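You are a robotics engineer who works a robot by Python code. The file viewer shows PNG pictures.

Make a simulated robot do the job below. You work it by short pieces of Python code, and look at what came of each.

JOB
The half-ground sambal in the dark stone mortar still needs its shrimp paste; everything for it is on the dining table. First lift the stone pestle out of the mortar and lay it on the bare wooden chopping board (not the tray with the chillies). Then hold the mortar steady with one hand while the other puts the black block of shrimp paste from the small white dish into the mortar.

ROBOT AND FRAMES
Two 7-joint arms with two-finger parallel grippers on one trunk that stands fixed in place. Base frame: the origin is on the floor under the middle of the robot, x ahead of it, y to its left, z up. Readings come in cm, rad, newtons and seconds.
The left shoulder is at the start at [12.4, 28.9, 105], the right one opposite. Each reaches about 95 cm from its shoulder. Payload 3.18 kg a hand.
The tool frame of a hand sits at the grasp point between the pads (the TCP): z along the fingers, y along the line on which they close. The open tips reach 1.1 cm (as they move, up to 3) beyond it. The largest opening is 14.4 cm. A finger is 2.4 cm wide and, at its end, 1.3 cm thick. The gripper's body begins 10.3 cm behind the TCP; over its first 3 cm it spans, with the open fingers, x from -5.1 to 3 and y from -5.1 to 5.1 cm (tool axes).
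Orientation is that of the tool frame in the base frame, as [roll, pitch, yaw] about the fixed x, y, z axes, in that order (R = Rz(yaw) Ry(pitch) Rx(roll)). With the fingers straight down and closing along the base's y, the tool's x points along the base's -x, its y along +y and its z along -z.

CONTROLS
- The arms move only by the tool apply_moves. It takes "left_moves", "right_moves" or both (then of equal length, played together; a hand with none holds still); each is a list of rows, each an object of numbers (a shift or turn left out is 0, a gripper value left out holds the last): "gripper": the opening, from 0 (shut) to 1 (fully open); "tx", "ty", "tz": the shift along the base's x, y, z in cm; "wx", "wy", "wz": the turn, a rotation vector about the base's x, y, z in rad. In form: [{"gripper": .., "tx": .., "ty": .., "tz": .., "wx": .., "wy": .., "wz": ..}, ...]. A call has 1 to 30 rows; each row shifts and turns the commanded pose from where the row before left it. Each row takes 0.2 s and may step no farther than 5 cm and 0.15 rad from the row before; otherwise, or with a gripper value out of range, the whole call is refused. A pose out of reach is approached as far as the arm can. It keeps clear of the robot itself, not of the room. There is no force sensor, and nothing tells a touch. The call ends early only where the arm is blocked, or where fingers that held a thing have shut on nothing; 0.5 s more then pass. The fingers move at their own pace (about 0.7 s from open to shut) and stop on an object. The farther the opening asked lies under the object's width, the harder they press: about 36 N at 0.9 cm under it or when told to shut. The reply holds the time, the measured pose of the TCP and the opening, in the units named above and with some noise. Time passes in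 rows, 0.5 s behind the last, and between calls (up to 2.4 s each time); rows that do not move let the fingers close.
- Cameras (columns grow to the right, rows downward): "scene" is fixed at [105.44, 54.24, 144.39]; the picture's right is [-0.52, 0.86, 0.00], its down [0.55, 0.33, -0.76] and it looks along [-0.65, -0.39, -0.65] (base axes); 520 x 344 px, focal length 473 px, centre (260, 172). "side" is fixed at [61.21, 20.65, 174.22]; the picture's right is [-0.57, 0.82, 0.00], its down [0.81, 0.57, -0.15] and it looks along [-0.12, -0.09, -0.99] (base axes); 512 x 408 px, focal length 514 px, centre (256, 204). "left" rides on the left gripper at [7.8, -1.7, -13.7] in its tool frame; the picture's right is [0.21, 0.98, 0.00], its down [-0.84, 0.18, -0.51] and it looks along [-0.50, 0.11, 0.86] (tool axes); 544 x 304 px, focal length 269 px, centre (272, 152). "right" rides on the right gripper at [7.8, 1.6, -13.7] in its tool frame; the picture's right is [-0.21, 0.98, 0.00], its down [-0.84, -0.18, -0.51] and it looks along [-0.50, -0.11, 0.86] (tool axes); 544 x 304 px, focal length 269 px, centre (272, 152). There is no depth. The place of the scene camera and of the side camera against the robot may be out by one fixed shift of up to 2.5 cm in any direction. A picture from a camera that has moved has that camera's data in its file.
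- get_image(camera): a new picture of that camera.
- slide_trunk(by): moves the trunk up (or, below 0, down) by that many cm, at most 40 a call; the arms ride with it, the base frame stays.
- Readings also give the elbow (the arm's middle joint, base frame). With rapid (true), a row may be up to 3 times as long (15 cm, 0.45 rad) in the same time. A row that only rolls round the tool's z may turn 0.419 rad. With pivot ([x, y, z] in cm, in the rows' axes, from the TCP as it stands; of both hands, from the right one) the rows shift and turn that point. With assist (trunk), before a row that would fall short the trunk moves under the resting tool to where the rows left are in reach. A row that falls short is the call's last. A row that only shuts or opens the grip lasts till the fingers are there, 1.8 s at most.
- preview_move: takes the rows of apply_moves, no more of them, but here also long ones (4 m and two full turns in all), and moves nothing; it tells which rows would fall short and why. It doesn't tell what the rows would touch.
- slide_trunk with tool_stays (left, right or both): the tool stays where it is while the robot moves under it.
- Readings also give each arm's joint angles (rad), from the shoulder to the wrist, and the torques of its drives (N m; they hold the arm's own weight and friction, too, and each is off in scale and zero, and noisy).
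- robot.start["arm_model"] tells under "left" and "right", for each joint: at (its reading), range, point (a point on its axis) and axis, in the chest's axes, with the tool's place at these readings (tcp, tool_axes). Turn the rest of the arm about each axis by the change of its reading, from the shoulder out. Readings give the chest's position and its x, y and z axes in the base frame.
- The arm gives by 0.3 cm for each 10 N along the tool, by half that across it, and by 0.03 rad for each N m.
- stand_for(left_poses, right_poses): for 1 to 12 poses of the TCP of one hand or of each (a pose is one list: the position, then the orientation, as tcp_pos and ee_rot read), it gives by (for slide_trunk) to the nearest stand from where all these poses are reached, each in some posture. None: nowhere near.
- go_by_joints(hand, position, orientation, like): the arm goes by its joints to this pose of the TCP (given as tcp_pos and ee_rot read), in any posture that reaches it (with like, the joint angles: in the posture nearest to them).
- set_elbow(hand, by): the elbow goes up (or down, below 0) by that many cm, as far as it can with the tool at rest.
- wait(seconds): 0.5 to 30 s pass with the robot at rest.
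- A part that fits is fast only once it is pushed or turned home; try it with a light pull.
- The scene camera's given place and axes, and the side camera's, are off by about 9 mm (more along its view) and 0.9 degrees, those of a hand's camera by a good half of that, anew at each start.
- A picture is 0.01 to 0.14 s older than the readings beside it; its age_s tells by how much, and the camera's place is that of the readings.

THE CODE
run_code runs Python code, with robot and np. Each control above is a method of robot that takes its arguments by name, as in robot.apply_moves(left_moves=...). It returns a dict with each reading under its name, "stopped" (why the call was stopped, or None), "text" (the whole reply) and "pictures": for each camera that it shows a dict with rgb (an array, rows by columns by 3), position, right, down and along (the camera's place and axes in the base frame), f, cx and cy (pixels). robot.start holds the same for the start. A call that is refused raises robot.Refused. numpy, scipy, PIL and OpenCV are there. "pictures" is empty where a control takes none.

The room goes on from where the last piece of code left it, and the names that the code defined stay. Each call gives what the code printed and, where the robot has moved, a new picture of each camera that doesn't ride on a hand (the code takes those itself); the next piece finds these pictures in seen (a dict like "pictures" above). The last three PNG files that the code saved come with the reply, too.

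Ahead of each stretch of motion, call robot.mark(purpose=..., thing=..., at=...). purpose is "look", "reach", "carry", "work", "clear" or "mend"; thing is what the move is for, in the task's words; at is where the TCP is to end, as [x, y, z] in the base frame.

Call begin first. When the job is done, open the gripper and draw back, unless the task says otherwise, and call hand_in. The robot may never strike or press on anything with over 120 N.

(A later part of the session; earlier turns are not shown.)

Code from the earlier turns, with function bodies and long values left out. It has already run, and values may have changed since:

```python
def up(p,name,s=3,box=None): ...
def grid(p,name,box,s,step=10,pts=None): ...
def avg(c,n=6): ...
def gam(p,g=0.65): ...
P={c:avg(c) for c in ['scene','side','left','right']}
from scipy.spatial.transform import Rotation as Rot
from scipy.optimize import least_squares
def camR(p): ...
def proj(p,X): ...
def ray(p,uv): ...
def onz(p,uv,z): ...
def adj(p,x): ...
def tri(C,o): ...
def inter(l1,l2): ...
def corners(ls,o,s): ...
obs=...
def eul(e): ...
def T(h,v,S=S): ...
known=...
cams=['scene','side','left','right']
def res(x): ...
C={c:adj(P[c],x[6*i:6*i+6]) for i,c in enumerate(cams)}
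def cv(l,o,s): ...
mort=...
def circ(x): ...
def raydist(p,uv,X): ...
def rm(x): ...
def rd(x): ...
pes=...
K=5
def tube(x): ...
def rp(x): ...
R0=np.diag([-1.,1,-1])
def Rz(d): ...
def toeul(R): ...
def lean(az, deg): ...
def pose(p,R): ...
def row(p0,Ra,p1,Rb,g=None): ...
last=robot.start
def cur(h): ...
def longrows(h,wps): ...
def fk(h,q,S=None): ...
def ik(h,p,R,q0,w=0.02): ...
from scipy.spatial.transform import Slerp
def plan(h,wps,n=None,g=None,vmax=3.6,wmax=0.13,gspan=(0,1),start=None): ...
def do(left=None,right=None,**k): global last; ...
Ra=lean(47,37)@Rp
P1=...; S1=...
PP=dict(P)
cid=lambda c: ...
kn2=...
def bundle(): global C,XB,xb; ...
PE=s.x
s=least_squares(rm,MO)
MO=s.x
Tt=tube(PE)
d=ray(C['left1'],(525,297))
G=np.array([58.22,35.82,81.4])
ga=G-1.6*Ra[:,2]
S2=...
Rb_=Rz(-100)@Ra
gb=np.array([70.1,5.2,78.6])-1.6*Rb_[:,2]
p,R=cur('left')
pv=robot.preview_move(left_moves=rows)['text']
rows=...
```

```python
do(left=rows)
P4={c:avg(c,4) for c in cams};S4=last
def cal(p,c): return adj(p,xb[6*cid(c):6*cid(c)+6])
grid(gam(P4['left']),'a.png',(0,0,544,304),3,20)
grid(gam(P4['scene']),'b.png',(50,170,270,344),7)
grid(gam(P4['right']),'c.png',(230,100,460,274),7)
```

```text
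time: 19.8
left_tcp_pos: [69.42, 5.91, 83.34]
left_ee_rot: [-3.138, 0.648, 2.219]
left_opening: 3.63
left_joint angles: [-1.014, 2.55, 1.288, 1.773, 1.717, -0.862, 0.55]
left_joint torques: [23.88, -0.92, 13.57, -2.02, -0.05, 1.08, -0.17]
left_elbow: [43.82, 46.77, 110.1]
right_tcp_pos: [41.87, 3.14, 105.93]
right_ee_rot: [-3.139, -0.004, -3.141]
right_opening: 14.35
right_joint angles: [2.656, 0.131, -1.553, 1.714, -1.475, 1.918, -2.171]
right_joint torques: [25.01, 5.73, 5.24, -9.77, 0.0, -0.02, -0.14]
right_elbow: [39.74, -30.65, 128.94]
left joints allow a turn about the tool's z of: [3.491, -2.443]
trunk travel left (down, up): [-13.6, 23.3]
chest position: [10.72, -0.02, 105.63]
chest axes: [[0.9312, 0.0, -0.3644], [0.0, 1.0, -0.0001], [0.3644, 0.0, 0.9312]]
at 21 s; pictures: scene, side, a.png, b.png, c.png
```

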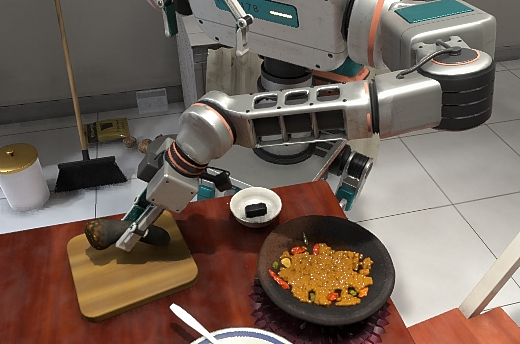

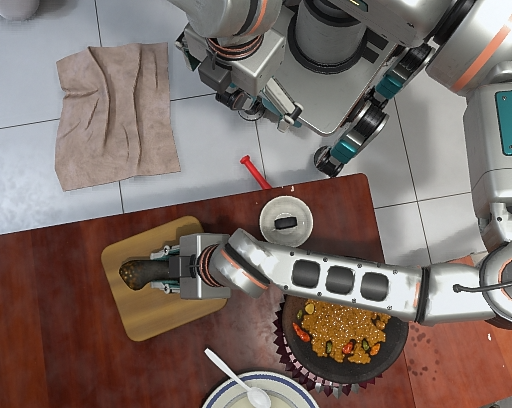

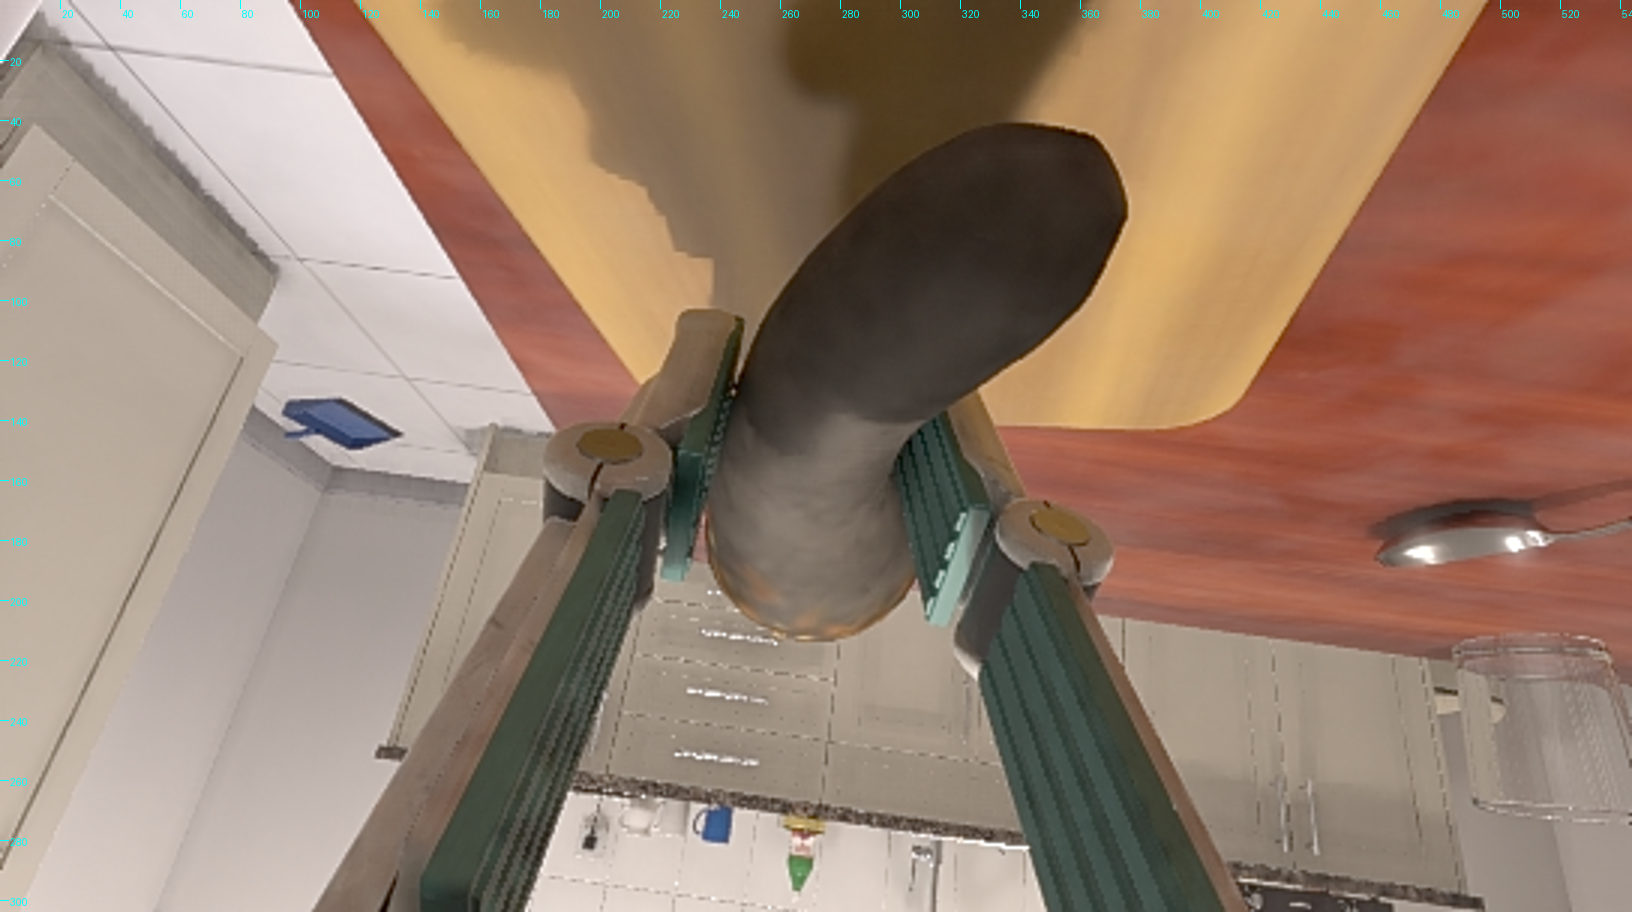

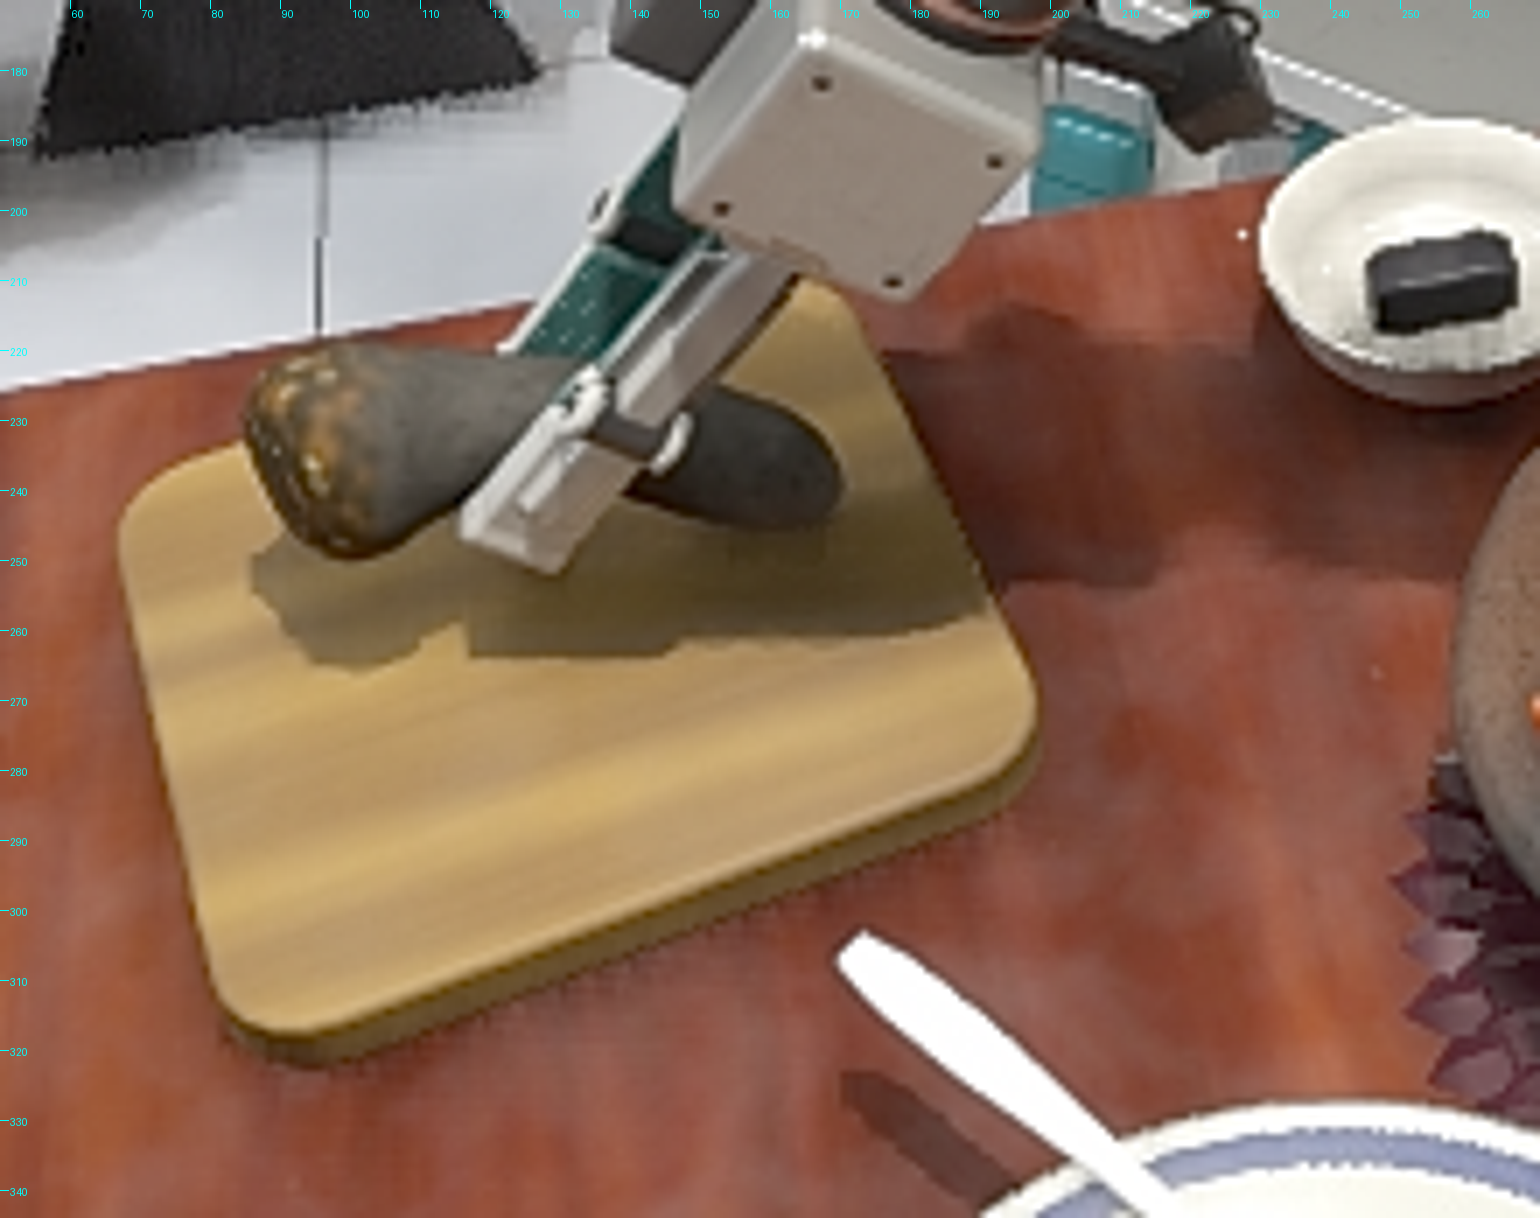

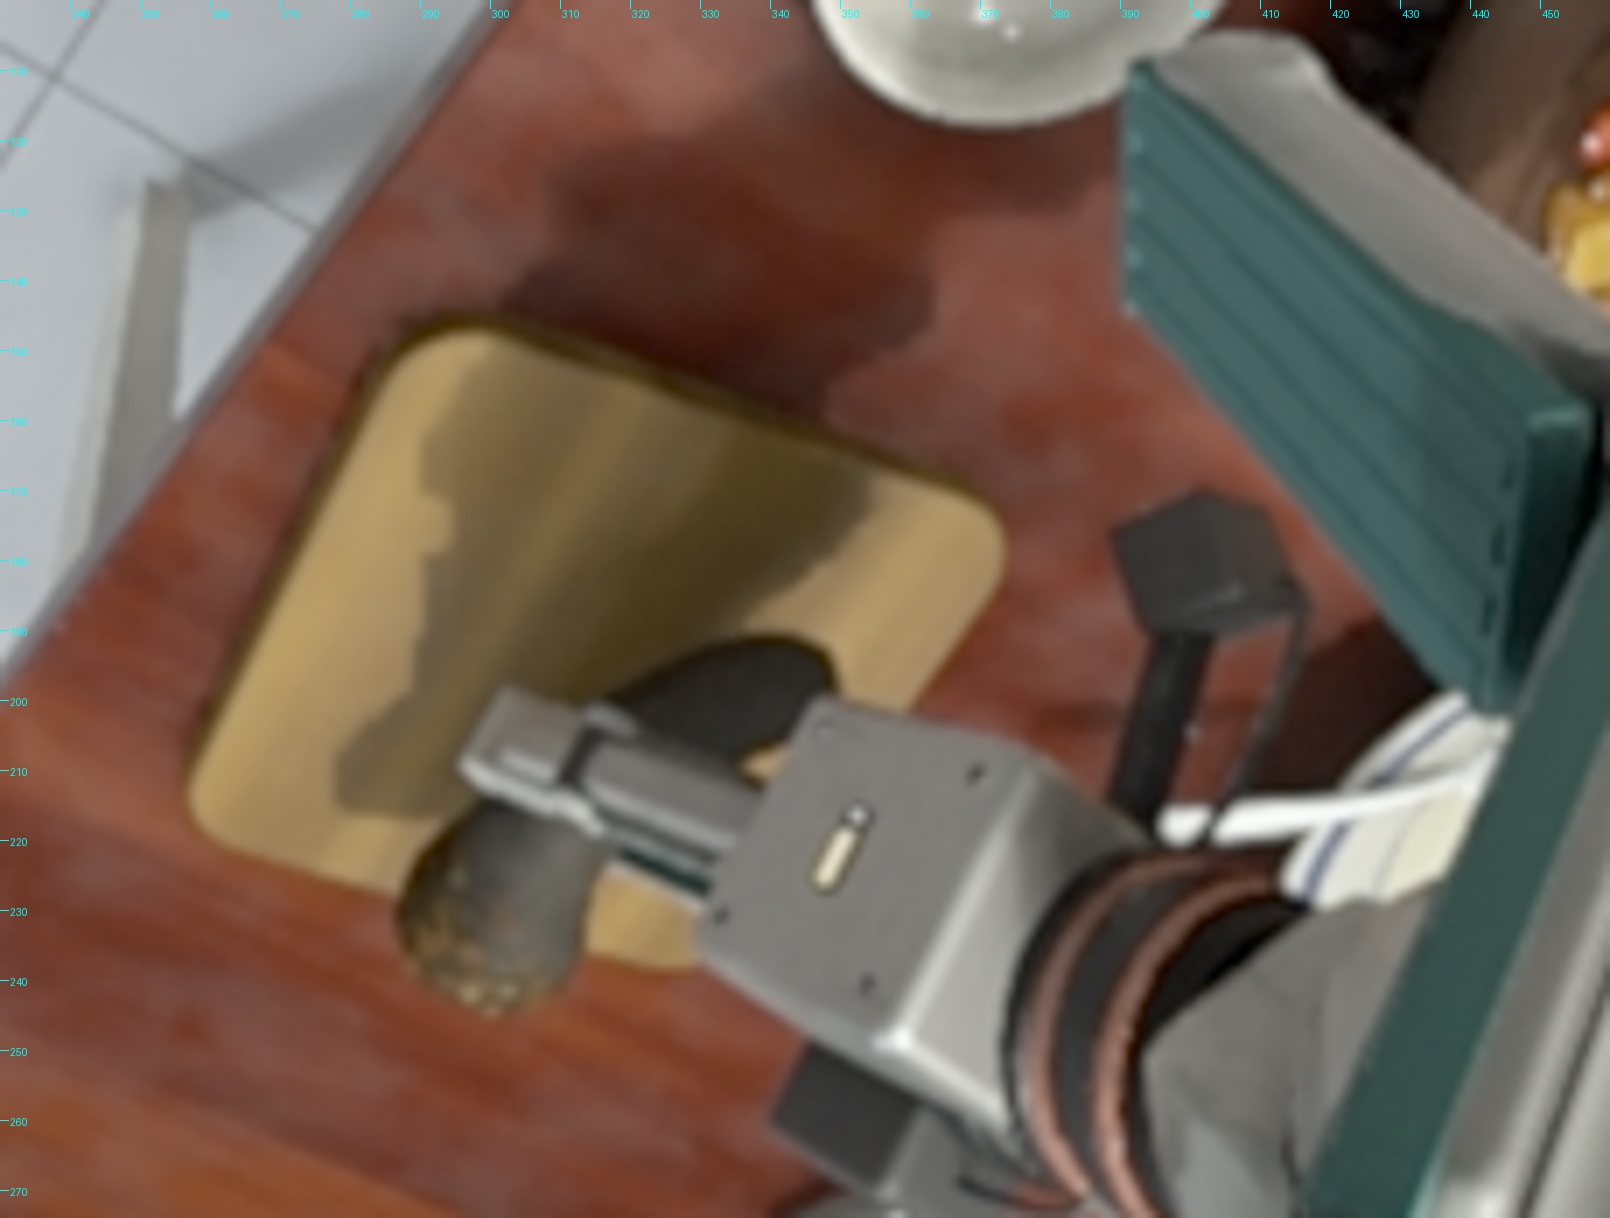

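```python
C4={c:cal(P4[c],c) for c in cams}
pes4=dict(scene=cv([(260,375),(320,345),(400,345),(480,352),(560,360),(720,387),(790,407),(830,445),(845,485),(825,520),(770,531),(700,522),(635,498),(450,515),(400,548),(355,559),(305,540)],(50,170),7),
right=cv([(610,703),(680,660),(760,636),(815,650),(836,685),(745,755),(470,805),(420,855),(397,915),(415,975),(480,1012),(550,995),(585,930),(597,870)],(230,100),7),
left=cv([(745,370),(775,290),(840,215),(930,150),(1015,123),(1095,137),(1127,210),(1095,285),(1040,350),(970,395),(910,440),(895,480),(915,575),(880,620),(810,640),(740,615),(708,540)],(0,0),3))
def rel(Sa,Sb,h='left'):
    R=eul(Sb[h+'_ee_rot'])@eul(Sa[h+'_ee_rot']).T;return R,np.array(Sb[h+'_tcp_pos'])-R@np.array(Sa[h+'_tcp_pos'])
R_,t_=rel(S2,S4)
k=PE.reshape(K,4).copy();k[:,:3]=k[:,:3]@R_.T+t_;print(k.round(2),(k[:,2]-k[:,3]).round(2))
def rp4(x):
    Tt=tube(x);r=[(raydist(C4[c],uv,Tt[:,:3])-Tt[:,3]).min() for c in pes4 for uv in pes4[c]]
    return np.r_[r,0.15*(x-k.ravel())]
s=least_squares(rp4,k.ravel(),loss='soft_l1',f_scale=0.1);k4=s.x.reshape(K,4);print(k4.round(2),(k4[:,2]-k4[:,3]).round(2),s.fun.std())
print('finger low',T('left',[1.2,0,3.1],S4))
for uvs,(a,b) in [([(360,0),(640,385)],('b0','b3')),([(1487,0),(1250,385)],('b1','b2')),([(1010,426),(1150,429)],('b2','b3'))]:
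    A,B=XB[a],XB[b];n=np.cross(B-A,[0,0,1])
    for uv in uvs:
        d=ray(C4['left'],np.array(uv)/3);o=C4['left']['position'];print(a,b,(o+d*((A-o)@n)/(d@n)).round(2))
```

```text
[[67.61 10.73 81.68  1.26]
 [68.22  8.22 81.85  1.62]
 [69.39  5.79 82.17  1.61]
 [71.1   3.75 82.39  1.8 ]
 [73.26  2.26 82.84  2.54]] [80.42 80.23 80.56 80.59 80.3 ]
[[67.81 10.83 81.61  1.26]
 [68.43  8.31 81.79  1.66]
 [69.45  5.71 82.2   1.51]
 [71.08  3.69 82.33  1.8 ]
 [73.28  2.04 82.91  2.58]] [80.35 80.14 80.69 80.54 80.33] 0.10051885648429087
finger low [69.96318074  5.1743637  80.14409732]
b0 b3 [60.98  0.89 76.52]
b0 b3 [72.84 -6.85 76.69]
b1 b2 [72.72 15.84 76.34]
b1 b2 [82.82  9.29 76.42]
b2 b3 [81.06  2.53 76.89]
b2 b3 [83.44  6.13 76.81]
at 21 s; pictures: none, as the robot has not moved
```

```python
gb=np.array([69.5,5.85,79.78])
rows=plan('left',[(gb,Rb_)],vmax=1.2)
pv=robot.preview_move(left_moves=rows)['text'];print(len(rows),pv)
if 'every row' in pv:
    robot.mark(purpose='carry',thing='stone pestle',at=[float(v) for v in gb])
    do(left=rows)
    if not last['stopped']:
        robot.mark(purpose='clear',thing='stone pestle',at=[68.5,7.5,86])
        do(left=[dict(gripper=0.22),dict(gripper=0.27),dict(gripper=0.32,tz=0.1),dict(gripper=0.37,tz=0.1),dict(gripper=0.42,tz=0.1)])
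    P5={c:avg(c,2) for c in cams};S5=last
    grid(gam(P5['left']),'a.png',(0,0,544,304),3,20)
    grid(gam(P5['scene']),'b.png',(50,170,270,344),7)
```

```text
5 every row is in reach
time: 22.6
left_tcp_pos: [69.47, 5.73, 80.1]
left_ee_rot: [-3.141, 0.645, 2.216]
left_opening: 3.63
left_joint angles: [-1.079, 2.562, 1.271, 1.752, 1.639, -0.817, 0.553]
left_joint torques: [20.13, -2.43, 10.07, -1.97, -0.16, 0.1, -0.28]
left_elbow: [44.56, 46.44, 108.14]
right_tcp_pos: [41.82, 3.14, 105.93]
right_ee_rot: [-3.139, -0.004, -3.141]
right_opening: 14.35
right_joint angles: [2.649, 0.131, -1.557, 1.714, -1.475, 1.915, -2.171]
right_joint torques: [23.71, 5.79, 4.83, -9.02, -0.08, -0.16, -0.14]
right_elbow: [40.31, -30.43, 128.88]
left joints allow a turn about the tool's z of: [3.491, -2.443]
trunk travel left (down, up): [-13.6, 23.3]
chest position: [10.41, 0.09, 105.84]
chest axes: [[0.9331, 0.0, -0.3596], [0.0, 1.0, 0.0001], [0.3596, -0.0001, 0.9331]]
time: 24.3
left_tcp_pos: [69.58, 5.87, 80.01]
left_ee_rot: [3.141, 0.643, 2.216]
left_opening: 6.09
left_joint angles: [-1.075, 2.56, 1.269, 1.754, 1.639, -0.817, 0.552]
left_joint torques: [20.41, -1.34, 10.65, -0.22, 0.02, 0.62, -0.22]
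left_elbow: [44.53, 46.37, 108.13]
right_tcp_pos: [41.85, 3.15, 105.91]
right_ee_rot: [-3.139, -0.004, -3.141]
right_opening: 14.35
right_joint angles: [2.651, 0.131, -1.555, 1.714, -1.475, 1.916, -2.171]
right_joint torques: [24.98, 5.0, 5.1, -9.9, -0.03, 0.02, -0.16]
right_elbow: [40.31, -30.43, 128.88]
left joints allow a turn about the tool's z of: [3.491, -2.443]
trunk travel left (down, up): [-13.6, 23.3]
chest position: [10.46, 0.11, 105.8]
chest axes: [[0.9326, 0.0, -0.3609], [0.0, 1.0, -0.0001], [0.3609, 0.0001, 0.9326]]
at 25 s; pictures: scene, side, a.png, b.png
```

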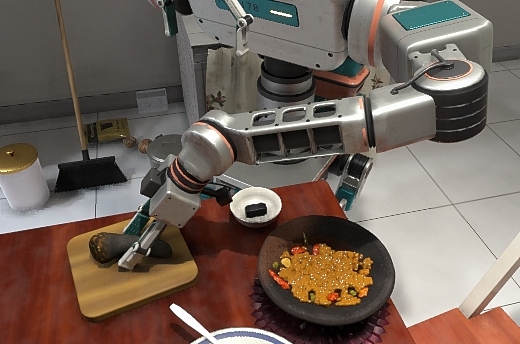

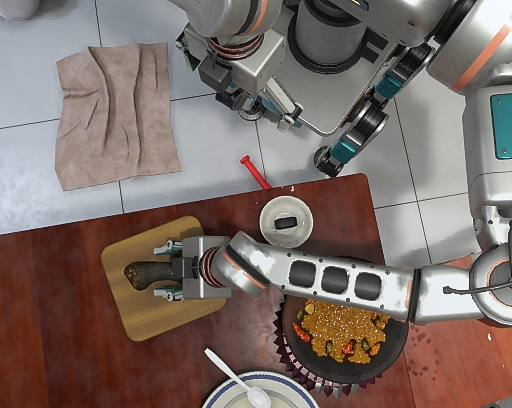

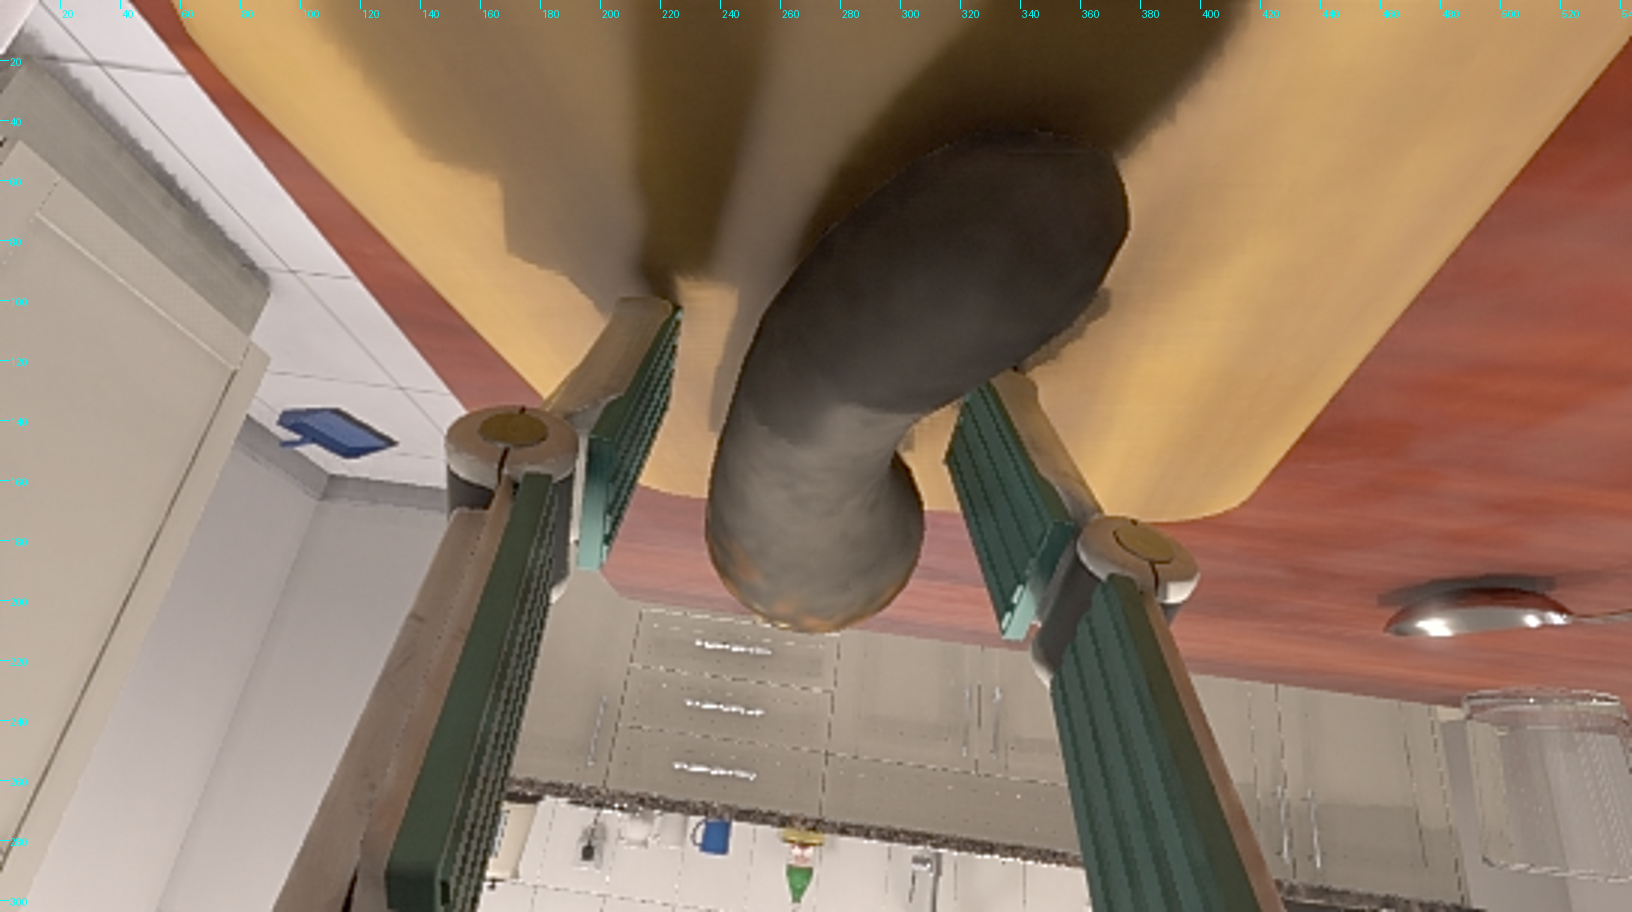

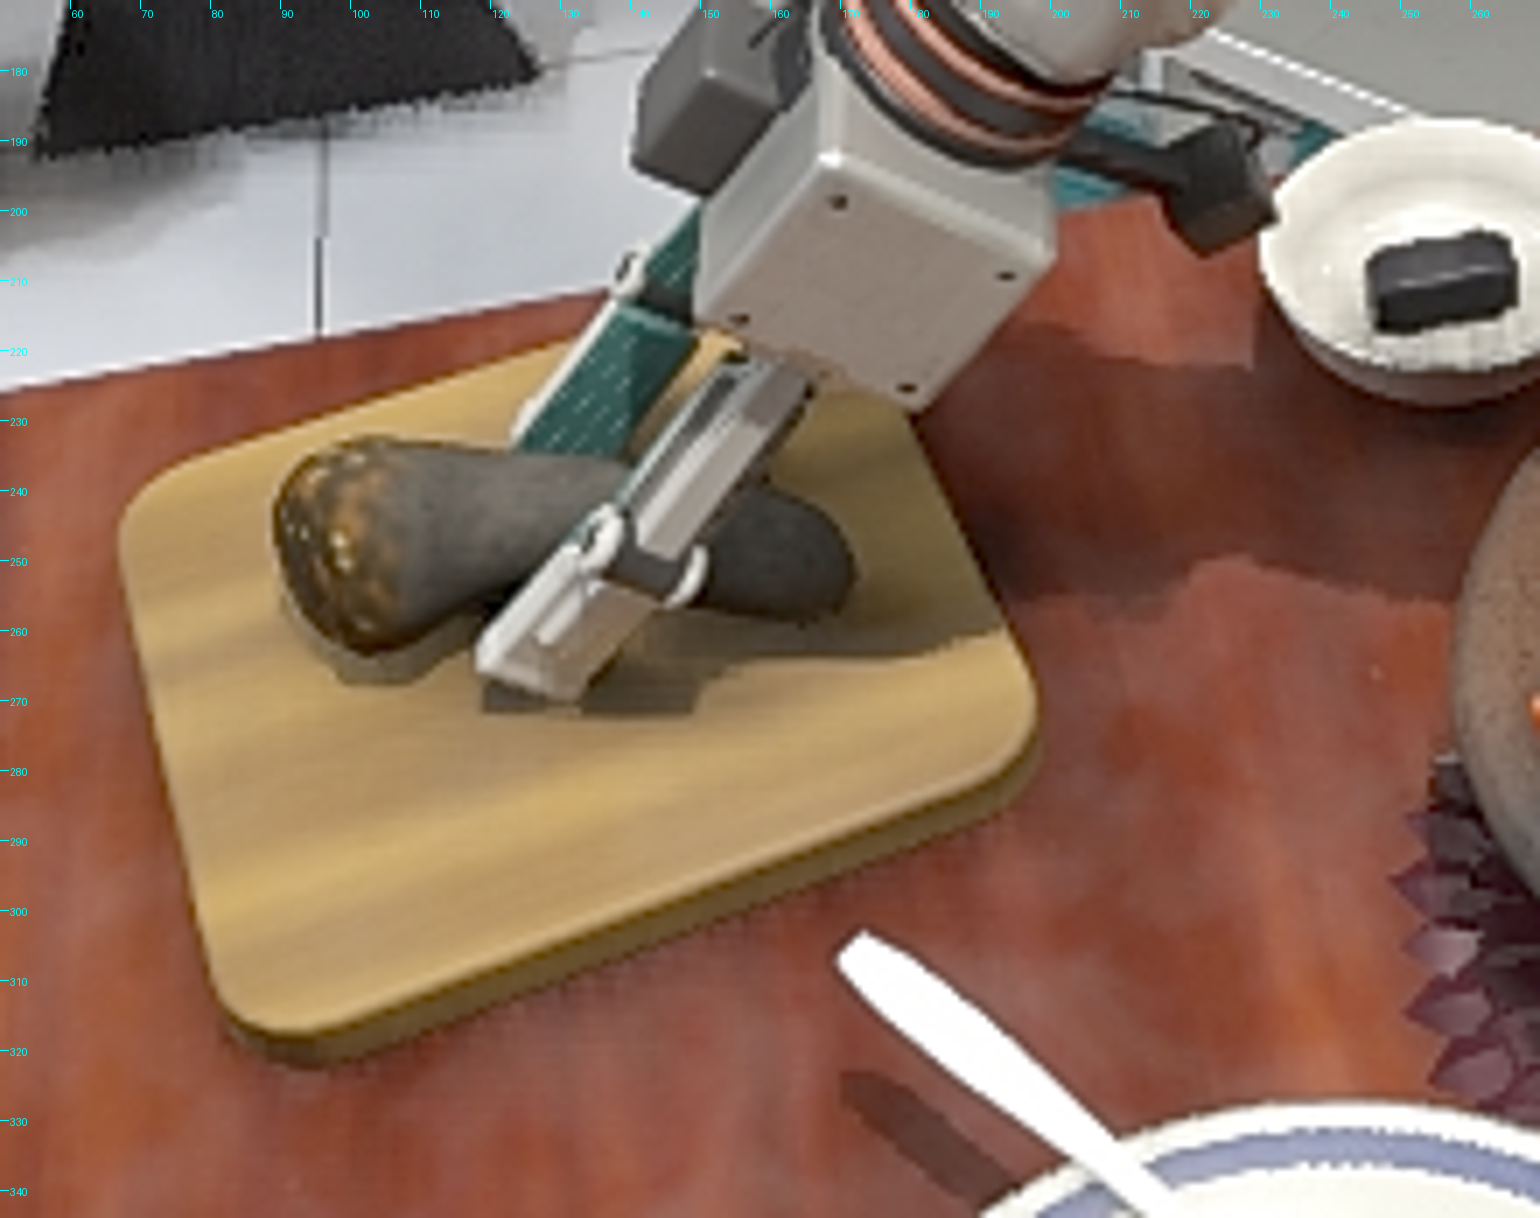

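```python
az=100;uh=np.array([np.cos(np.radians(az)),np.sin(np.radians(az)),0])
Rh=lean(az+180,45)@Rz(az-90)@R0
Mc=np.array([MO[0],MO[1],0]);rim=Mc+uh*10.55+[0,0,80.7]
preh=rim-7.5*Rh[:,2]
sl=Slerp([0,1],Rot.from_matrix([Rb_,Rh]))
p,R=cur('left')
rowsL0=plan('left',[(np.array([68.6,7.3,85.2]),Rb_),([66,15,90],sl(0.15).as_matrix()),([60,36,91.5],sl(0.7).as_matrix()),(preh+[0.7,-2.0,3],sl(0.98).as_matrix()),(preh,Rh)],g=5.4,gspan=(0.4,0.6),vmax=4.0)
Rk=lean(136,36)@Rz(-44)@R0
gk=np.array([49.5,18.6,76.5])-2.8*Rk[:,2]
prek=gk+[0,0,3]-3.5*Rk[:,2]
rowsR0=plan('right',[(prek,Rk)],g=3.8,gspan=(0,0.8))
print(len(rowsL0),len(rowsR0))
n=max(len(rowsL0),len(rowsR0)+9)
Z=dict(tx=0.)
rowsL=rowsL0+[Z]*(n-len(rowsL0));rowsR=[Z]*(n-len(rowsR0))+rowsR0
print(robot.preview_move(left_moves=rowsL+[row(preh,Rh,rim-1*Rh[:,2],Rh)],right_moves=rowsR+[row(prek,Rk,gk,Rk)]))
def sim(h,rows):
    p,R=cur(h);q=np.array(last[h+'_joint angles']);o=[]
    for r in rows:
        p=p+[r.get(k,0) for k in('tx','ty','tz')];R=Rot.from_rotvec([r.get(k,0) for k in('wx','wy','wz')]).as_matrix()@R
        q,e=ik(h,p,R,q);pts=fk(h,q)[2];o.append((p.round(1),q.round(2),pts[3].round(0),pts[5].round(0),round(float(e),1)))
    return o
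for a,b in zip(sim('left',rowsL),sim('right',rowsR)):print(*a,'|',b[0],b[3])
```

```text
16 10
{'stopped': None, 'text': 'left hand would fall short: row 15, 16, 17, 18, 19 (row 15: joint 1, 5 at its end (1 is at the shoulder); short by 2.5 cm and 0.035 rad; another posture of the arm reaches the last pose; with assist the robot looks for a place from which the rows are in reach)', 'left hand would fall short': 'row 15, 16, 17, 18, 19 (row 15: joint 1, 5 at its end (1 is at the shoulder); short by 2.5 cm and 0.035 rad; another posture of the arm reaches the last pose; with assist the robot looks for a place from which the rows are in reach)', 'pictures': {}}
[69.4  6.  81.2] [-1.1   2.55  1.33  1.76  1.65 -0.88  0.56] [ 44.  47. 108.] [ 60.  18. 101.] 0.0 | [ 41.8   3.2 105.9] [ 42.   3. 131.]
[69.   6.7 83.8] [-1.05  2.52  1.34  1.79  1.71 -0.92  0.56] [ 43.  48. 109.] [ 60.  19. 104.] 0.0 | [ 41.8   3.2 105.9] [ 42.   3. 131.]
[68.   8.6 86.8] [-1.    2.46  1.36  1.83  1.81 -0.96  0.56] [ 42.  50. 110.] [ 59.  21. 107.] 0.0 | [ 41.8   3.2 105.9] [ 42.   3. 131.]
[66.9 12.1 89.1] [-0.96  2.36  1.38  1.87  1.93 -1.01  0.55] [ 40.  52. 111.] [ 59.  25. 109.] 0.0 | [ 41.8   3.2 105.9] [ 42.   3. 131.]
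[65.7 15.9 90.1] [-0.94  2.26  1.38  1.89  2.04 -1.06  0.53] [ 37.  55. 111.] [ 58.  29. 110.] 0.0 | [ 41.8   3.2 105.9] [ 42.   3. 131.]
[64.6 19.6 90.6] [-0.93  2.17  1.39  1.9   2.16 -1.1   0.54] [ 35.  57. 111.] [ 58.  33. 111.] 0.0 | [ 41.8   3.2 105.9] [ 42.   3. 131.]
[63.5 23.5 91. ] [-0.92  2.08  1.38  1.89  2.27 -1.16  0.54] [ 32.  59. 110.] [ 57.  37. 111.] 0.0 | [ 41.8   3.2 105.9] [ 42.   3. 131.]
[62.4 27.4 91.3] [-0.91  1.99  1.38  1.86  2.39 -1.23  0.55] [ 29.  61. 110.] [ 57.  42. 111.] 0.0 | [ 41.8   3.2 105.9] [ 42.   3. 131.]
[61.3 31.4 91.4] [-0.9   1.91  1.37  1.83  2.5  -1.31  0.57] [ 27.  62. 109.] [ 56.  46. 111.] 0.0 | [ 41.8   3.2 105.9] [ 42.   3. 131.]
[60.2 35.4 91.5] [-0.9   1.84  1.36  1.77  2.6  -1.4   0.6 ] [ 25.  63. 108.] [ 56.  51. 111.] 0.0 | [ 42.2   3.6 105.2] [ 43.   3. 130.]
[59.1 39.4 91.4] [-0.89  1.78  1.35  1.71  2.69 -1.5   0.61] [ 23.  64. 108.] [ 55.  55. 110.] 0.0 | [ 43.1   4.7 103.4] [ 45.   4. 128.]
[57.9 43.6 90.9] [-0.89  1.73  1.34  1.64  2.77 -1.6   0.63] [ 21.  64. 107.] [ 54.  60. 110.] 0.0 | [ 44.4   6.3 100.6] [ 48.   5. 125.]
[56.8 47.6 90.1] [-0.96  1.7   1.39  1.55  2.84 -1.69  0.65] [ 20.  65. 106.] [ 54.  64. 108.] 0.0 | [45.7  8.  97.9] [ 51.   5. 122.]
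[55.9 50.7 88.9] [-1.13  1.66  1.55  1.51  2.84 -1.73  0.69] [ 19.  65. 105.] [ 52.  67. 107.] 1.1 | [47.1  9.7 95.1] [ 54.   5. 119.]
[55.4 52.1 86.9] [-1.13  1.64  1.5   1.49  2.84 -1.71  0.64] [ 18.  65. 105.] [ 52.  68. 105.] 1.3 | [48.4 11.3 92.4] [ 56.   6. 115.]
[55.2 52.5 86. ] [-1.13  1.64  1.47  1.48  2.84 -1.7   0.61] [ 18.  65. 105.] [ 51.  69. 104.] 1.4 | [49.7 13.  89.7] [ 59.   6. 112.]
[55.2 52.5 86. ] [-1.13  1.64  1.47  1.48  2.84 -1.7   0.61] [ 18.  65. 105.] [ 51.  69. 104.] 1.4 | [51.  14.6 86.9] [ 61.   6. 108.]
[55.2 52.5 86. ] [-1.13  1.64  1.47  1.48  2.84 -1.7   0.61] [ 18.  65. 105.] [ 51.  69. 104.] 1.4 | [51.9 15.6 85.2] [ 62.   6. 106.]
[55.2 52.5 86. ] [-1.13  1.64  1.47  1.48  2.84 -1.7   0.61] [ 18.  65. 105.] [ 51.  69. 104.] 1.4 | [52.2 16.  84.6] [ 63.   6. 105.]
at 25 s; pictures: scene, side
```

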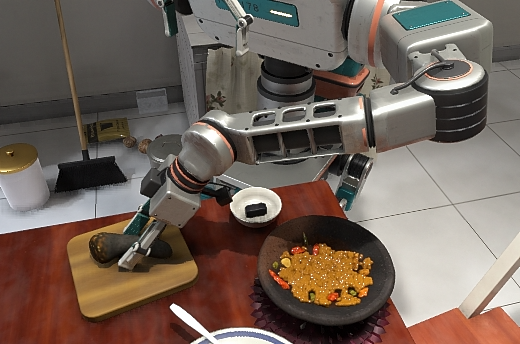

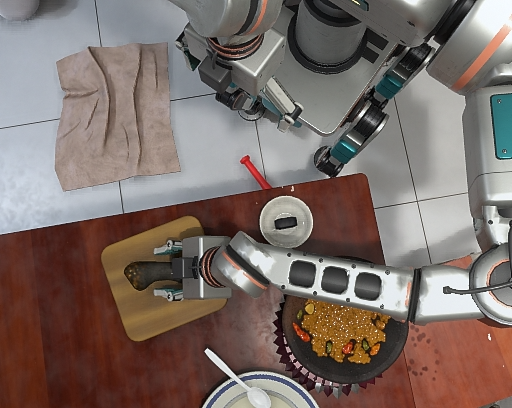

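```python
def holdplan(az,ln,back=6.5):
    uh=np.array([np.cos(np.radians(az)),np.sin(np.radians(az)),0])
    Rh=lean(az+180,ln)@Rz(az-90)@R0
    rim=Mc+uh*10.55+[0,0,80.7];preh=rim-back*Rh[:,2]
    sl=Slerp([0,1],Rot.from_matrix([Rb_,Rh]))
    a=np.array([66,14,90.]);b=preh+[0.7,-1.6,3];m=a*0.4+b*0.6;m[2]=91.5
    rows=plan('left',[(np.array([68.6,7.3,85.2]),Rb_),(a,sl(0.15).as_matrix()),(m,sl(0.67).as_matrix()),(b,sl(0.98).as_matrix()),(preh,Rh)],g=5.4,gspan=(0.4,0.45),vmax=4.0)
    return rows,uh,Rh,rim,preh
for az in [105,115,125,135,145]:
  for ln in [38,45]:
    rows,uh,Rh,rim,preh=holdplan(az,ln)
    rr=rows+[row(preh,Rh,rim-1*Rh[:,2],Rh)]
    o=sim('left',rr)
    print(az,ln,robot.preview_move(left_moves=rr)['text'][:120]);print('   ',*o[-2]);print('   ',*o[-1])
```

```text
105 38 every row is in reach
    [54.2 51.  85.8] [-0.87  1.6   1.24  1.62  2.71 -1.64  0.76] [ 16.  65. 105.] [ 50.  66. 106.] 0.0
    [55.1 47.7 81.5] [-0.94  1.63  1.19  1.68  2.63 -1.44  0.68] [ 18.  65. 105.] [ 51.  63. 101.] 0.0
105 45 every row is in reach
    [54.1 51.6 85.3] [-0.96  1.58  1.27  1.55  2.83 -1.61  0.62] [ 16.  65. 105.] [ 49.  69. 103.] 0.0
    [55.1 47.8 81.4] [-1.02  1.62  1.22  1.62  2.77 -1.41  0.54] [ 17.  65. 105.] [50. 65. 99.] 0.0
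115 38 every row is in reach
    [51.8 50.1 85.8] [-0.84  1.46  1.26  1.81  2.56 -1.52  0.94] [ 12.  65. 104.] [ 45.  64. 106.] 0.0
    [53.3 47.  81.5] [-0.9   1.51  1.18  1.85  2.47 -1.31  0.87] [ 13.  65. 104.] [ 47.  61. 101.] 0.0
115 45 every row is in reach
    [51.6 50.6 85.3] [-0.92  1.43  1.27  1.76  2.67 -1.45  0.77] [ 10.  65. 104.] [ 44.  67. 103.] 0.0
    [53.2 47.1 81.4] [-0.97  1.49  1.19  1.81  2.6  -1.24  0.69] [ 12.  65. 104.] [46. 63. 99.] 0.0
125 38 every row is in reach
    [49.6 48.8 85.8] [-0.82  1.33  1.28  2.    2.4  -1.43  1.15] [  7.  65. 102.] [ 41.  61. 106.] 0.0
    [51.6 46.1 81.5] [-0.86  1.4   1.17  2.02  2.29 -1.21  1.1 ] [ 10.  65. 103.] [ 43.  59. 101.] 0.0
125 45 every row is in reach
    [49.3 49.3 85.3] [-0.89  1.28  1.28  1.97  2.49 -1.31  0.96] [  5.  65. 102.] [ 39.  64. 103.] 0.0
    [51.5 46.1 81.4] [-0.92  1.36  1.17  1.99  2.39 -1.1   0.9 ] [  8.  65. 103.] [41. 61. 99.] 0.0
135 38 every row is in reach
    [47.7 47.2 85.8] [-0.81  1.23  1.29  2.18  2.23 -1.35  1.4 ] [  4.  64. 101.] [ 37.  58. 106.] 0.0
    [50.1 44.8 81.5] [-0.84  1.31  1.15  2.18  2.08 -1.14  1.37] [  7.  65. 102.] [ 39.  56. 101.] 0.0
135 45 every row is in reach
    [47.3 47.6 85.3] [-0.88  1.15  1.29  2.16  2.29 -1.2   1.19] [  1.  63. 100.] [ 35.  60. 103.] 0.0
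    [50.  44.9 81.4] [-0.89  1.26  1.15  2.17  2.14 -0.99  1.17] [  5.  64. 101.] [37. 57. 99.] 0.0
145 38 every row is in reach
    [46.1 45.3 85.8] [-0.8   1.15  1.3   2.35  2.05 -1.31  1.68] [  2.  63. 100.] [ 33.  54. 106.] 0.0
    [48.8 43.3 81.5] [-0.82  1.25  1.14  2.33  1.85 -1.11  1.69] [  5.  64. 101.] [ 36.  52. 101.] 0.0
145 45 every row is in reach
    [45.6 45.6 85.3] [-0.87  1.06  1.29  2.35  2.05 -1.12  1.47] [-2. 62. 99.] [ 31.  56. 103.] 0.0
    [48.8 43.4 81.4] [-0.87  1.18  1.13  2.33  1.84 -0.93  1.51] [  2.  64. 100.] [34. 54. 99.] 0.0
at 25 s; pictures: scene, side
```

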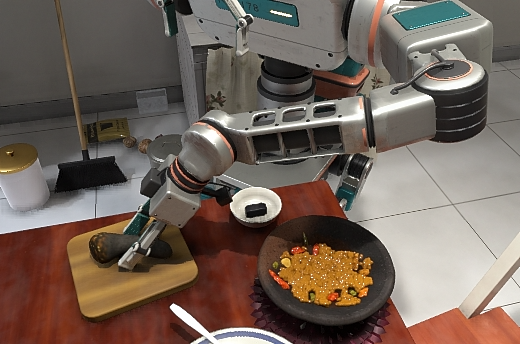

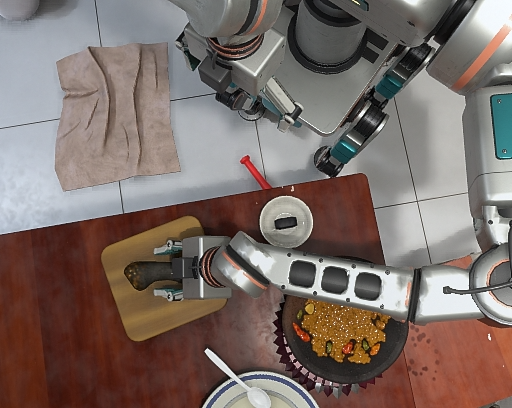

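```python
rows,uh,Rh,rim,preh=holdplan(115,42,7)
lift=plan('left',[(np.array([68.9,6.8,84.5]),Rb_),(np.array([67.3,10,88]),Rb_)],vmax=2.8)
print(len(lift),robot.preview_move(left_moves=lift)['text'])
qs=sim('left',lift)[-1][1]
for j1 in [0.2,0.45,0.6,0.75]:
    qe,e=ik('left',preh,Rh,np.array([j1,1.95,0.35-j1,1.76,2.65,-1.1,0.8]))
    print(j1,qe.round(2),e,fk('left',qe)[2][3].round(0))
qe,e=ik('left',preh,Rh,np.array([0.45,1.95,-0.1,1.76,2.65,-1.1,0.8]))
for t in np.linspace(0,1,11):
    p,R,pts=fk('left',qs+(qe-qs)*t);print(p.round(1),R[:,2].round(2),pts[3].round(0),pts[5].round(0))
```

```text
6 every row is in reach
0.2 [ 0.79  1.82 -0.65  1.78  2.84 -1.24  0.54] 8.014611149548521e-05 [ 12.  65. 113.]
0.45 [ 0.79  1.82 -0.65  1.78  2.84 -1.24  0.54] 5.181563928114266e-05 [ 12.  65. 113.]
0.6 [ 0.79  1.82 -0.65  1.78  2.84 -1.24  0.54] 3.488624747062216e-05 [ 12.  65. 113.]
0.75 [ 0.79  1.82 -0.65  1.78  2.84 -1.24  0.54] 1.8184605738651615e-05 [ 12.  65. 113.]
[67.1 10.  87.7] [ 0.36 -0.48 -0.8 ] [ 41.  51. 110.] [ 58.  22. 108.]
[67.9 17.4 87.4] [ 0.37 -0.36 -0.86] [ 38.  53. 114.] [ 59.  26. 109.]
[68.  25.1 87.9] [ 0.36 -0.25 -0.9 ] [ 35.  55. 117.] [ 59.  31. 110.]
[67.  32.6 88.8] [ 0.35 -0.18 -0.92] [ 32.  56. 120.] [ 58.  37. 112.]
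[65.2 39.2 89.7] [ 0.33 -0.15 -0.93] [ 28.  58. 121.] [ 57.  43. 113.]
[62.6 44.7 90.1] [ 0.3  -0.15 -0.94] [ 24.  60. 121.] [ 55.  49. 114.]
[59.7 48.7 90. ] [ 0.29 -0.2  -0.94] [ 20.  61. 121.] [ 53.  54. 114.]
[56.9 51.2 89.3] [ 0.28 -0.28 -0.92] [ 17.  62. 120.] [ 50.  58. 112.]
[54.5 52.3 88.3] [ 0.28 -0.38 -0.88] [ 15.  63. 118.] [ 48.  62. 110.]
[52.7 52.1 87. ] [ 0.28 -0.49 -0.82] [ 13.  64. 115.] [ 46.  64. 108.]
[51.5 50.7 85.9] [ 0.28 -0.61 -0.74] [ 12.  65. 113.] [ 44.  66. 105.]
at 25 s; pictures: scene, side
```

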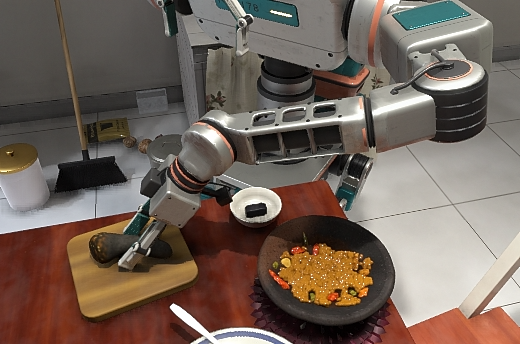

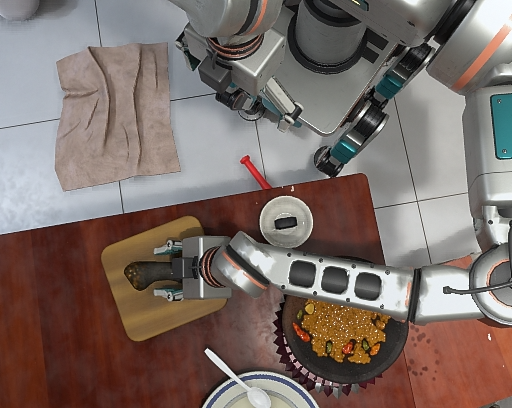

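```python
rows,uh,Rh,rim,preh=holdplan(122,42,7.5)
qe,e=ik('left',preh,Rh,np.array([0.55,1.8,-0.3,1.9,2.68,-1.15,0.75]))
print(qe.round(2),e,fk('left',qe)[2][3].round(0))
lift=plan('left',[(np.array([68.9,6.8,84.5]),Rb_),(np.array([67.3,10,89]),Rb_)],vmax=2.8)
pv=robot.preview_move(left_moves=lift)['text'];print(pv)
if 'every row' in pv and fk('left',qe)[2][3][2]>111:
    robot.mark(purpose='clear',thing='stone pestle',at=[67.3,10,89])
    do(left=lift)
    robot.mark(purpose='reach',thing='stone mortar',at=[float(v) for v in rim-1.1*Rh[:,2]])
    last=robot.go_by_joints(hand='left',position=[float(v) for v in preh],orientation=[float(v) for v in toeul(Rh)],like=[float(v) for v in qe]);print(last['text'])
    P6={c:avg(c,4) for c in cams};S6=last
    grid(gam(P6['left']),'a.png',(0,0,544,304),3,20)
    grid(gam(P6['scene']),'b.png',(240,140,480,344),6)
    grid(gam(P6['side']),'c.png',(245,185,485,408),6)
```

```text
[ 0.88  1.94 -0.8   1.92  2.84 -1.04  0.52] 3.398417843850293e-05 [  9.  64. 116.]
every row is in reach
time: 26.9
left_tcp_pos: [67.3, 9.91, 89.16]
left_ee_rot: [-3.141, 0.648, 2.216]
left_opening: 6.09
left_joint angles: [-0.85, 2.433, 1.236, 1.878, 1.874, -0.892, 0.489]
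left_joint torques: [20.36, -0.3, 11.75, -1.85, 0.11, 0.6, -0.23]
left_elbow: [40.57, 50.41, 114.24]
right_tcp_pos: [41.82, 3.15, 105.95]
right_ee_rot: [-3.139, -0.004, -3.141]
right_opening: 14.38
right_joint angles: [2.653, 0.131, -1.555, 1.714, -1.475, 1.916, -2.171]
right_joint torques: [24.58, 5.27, 4.74, -9.25, -0.09, -0.04, -0.11]
right_elbow: [40.31, -30.43, 128.88]
left joints allow a turn about the tool's z of: [3.491, -2.618]
trunk travel left (down, up): [-13.6, 23.3]
chest position: [10.43, 0.07, 105.7]
chest axes: [[0.9324, 0.0, -0.3615], [0.0, 1.0, 0.0], [0.3615, 0.0, 0.9324]]
time: 31.6
left_tcp_pos: [49.73, 50.11, 86.18]
left_ee_rot: [-2.412, 0.0, -2.584]
left_opening: 6.09
left_joint angles: [0.883, 1.944, -0.805, 1.918, 2.843, -1.049, 0.522]
left_joint torques: [5.49, 15.4, 10.07, -2.6, 0.9, 0.46, -0.28]
left_elbow: [8.91, 63.63, 115.62]
right_tcp_pos: [41.85, 3.15, 105.93]
right_ee_rot: [-3.139, -0.004, -3.141]
right_opening: 14.35
right_joint angles: [2.656, 0.131, -1.553, 1.714, -1.475, 1.918, -2.171]
right_joint torques: [25.21, 5.45, 4.73, -9.69, -0.09, 0.02, -0.13]
right_elbow: [40.33, -30.46, 128.63]
trunk travel left (down, up): [-13.6, 23.3]
chest position: [10.69, 0.03, 105.64]
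chest axes: [[0.9313, 0.0, -0.3644], [0.0, 1.0, -0.0001], [0.3644, 0.0001, 0.9313]]
at 34 s; pictures: scene, side, a.png, b.png, c.png
```

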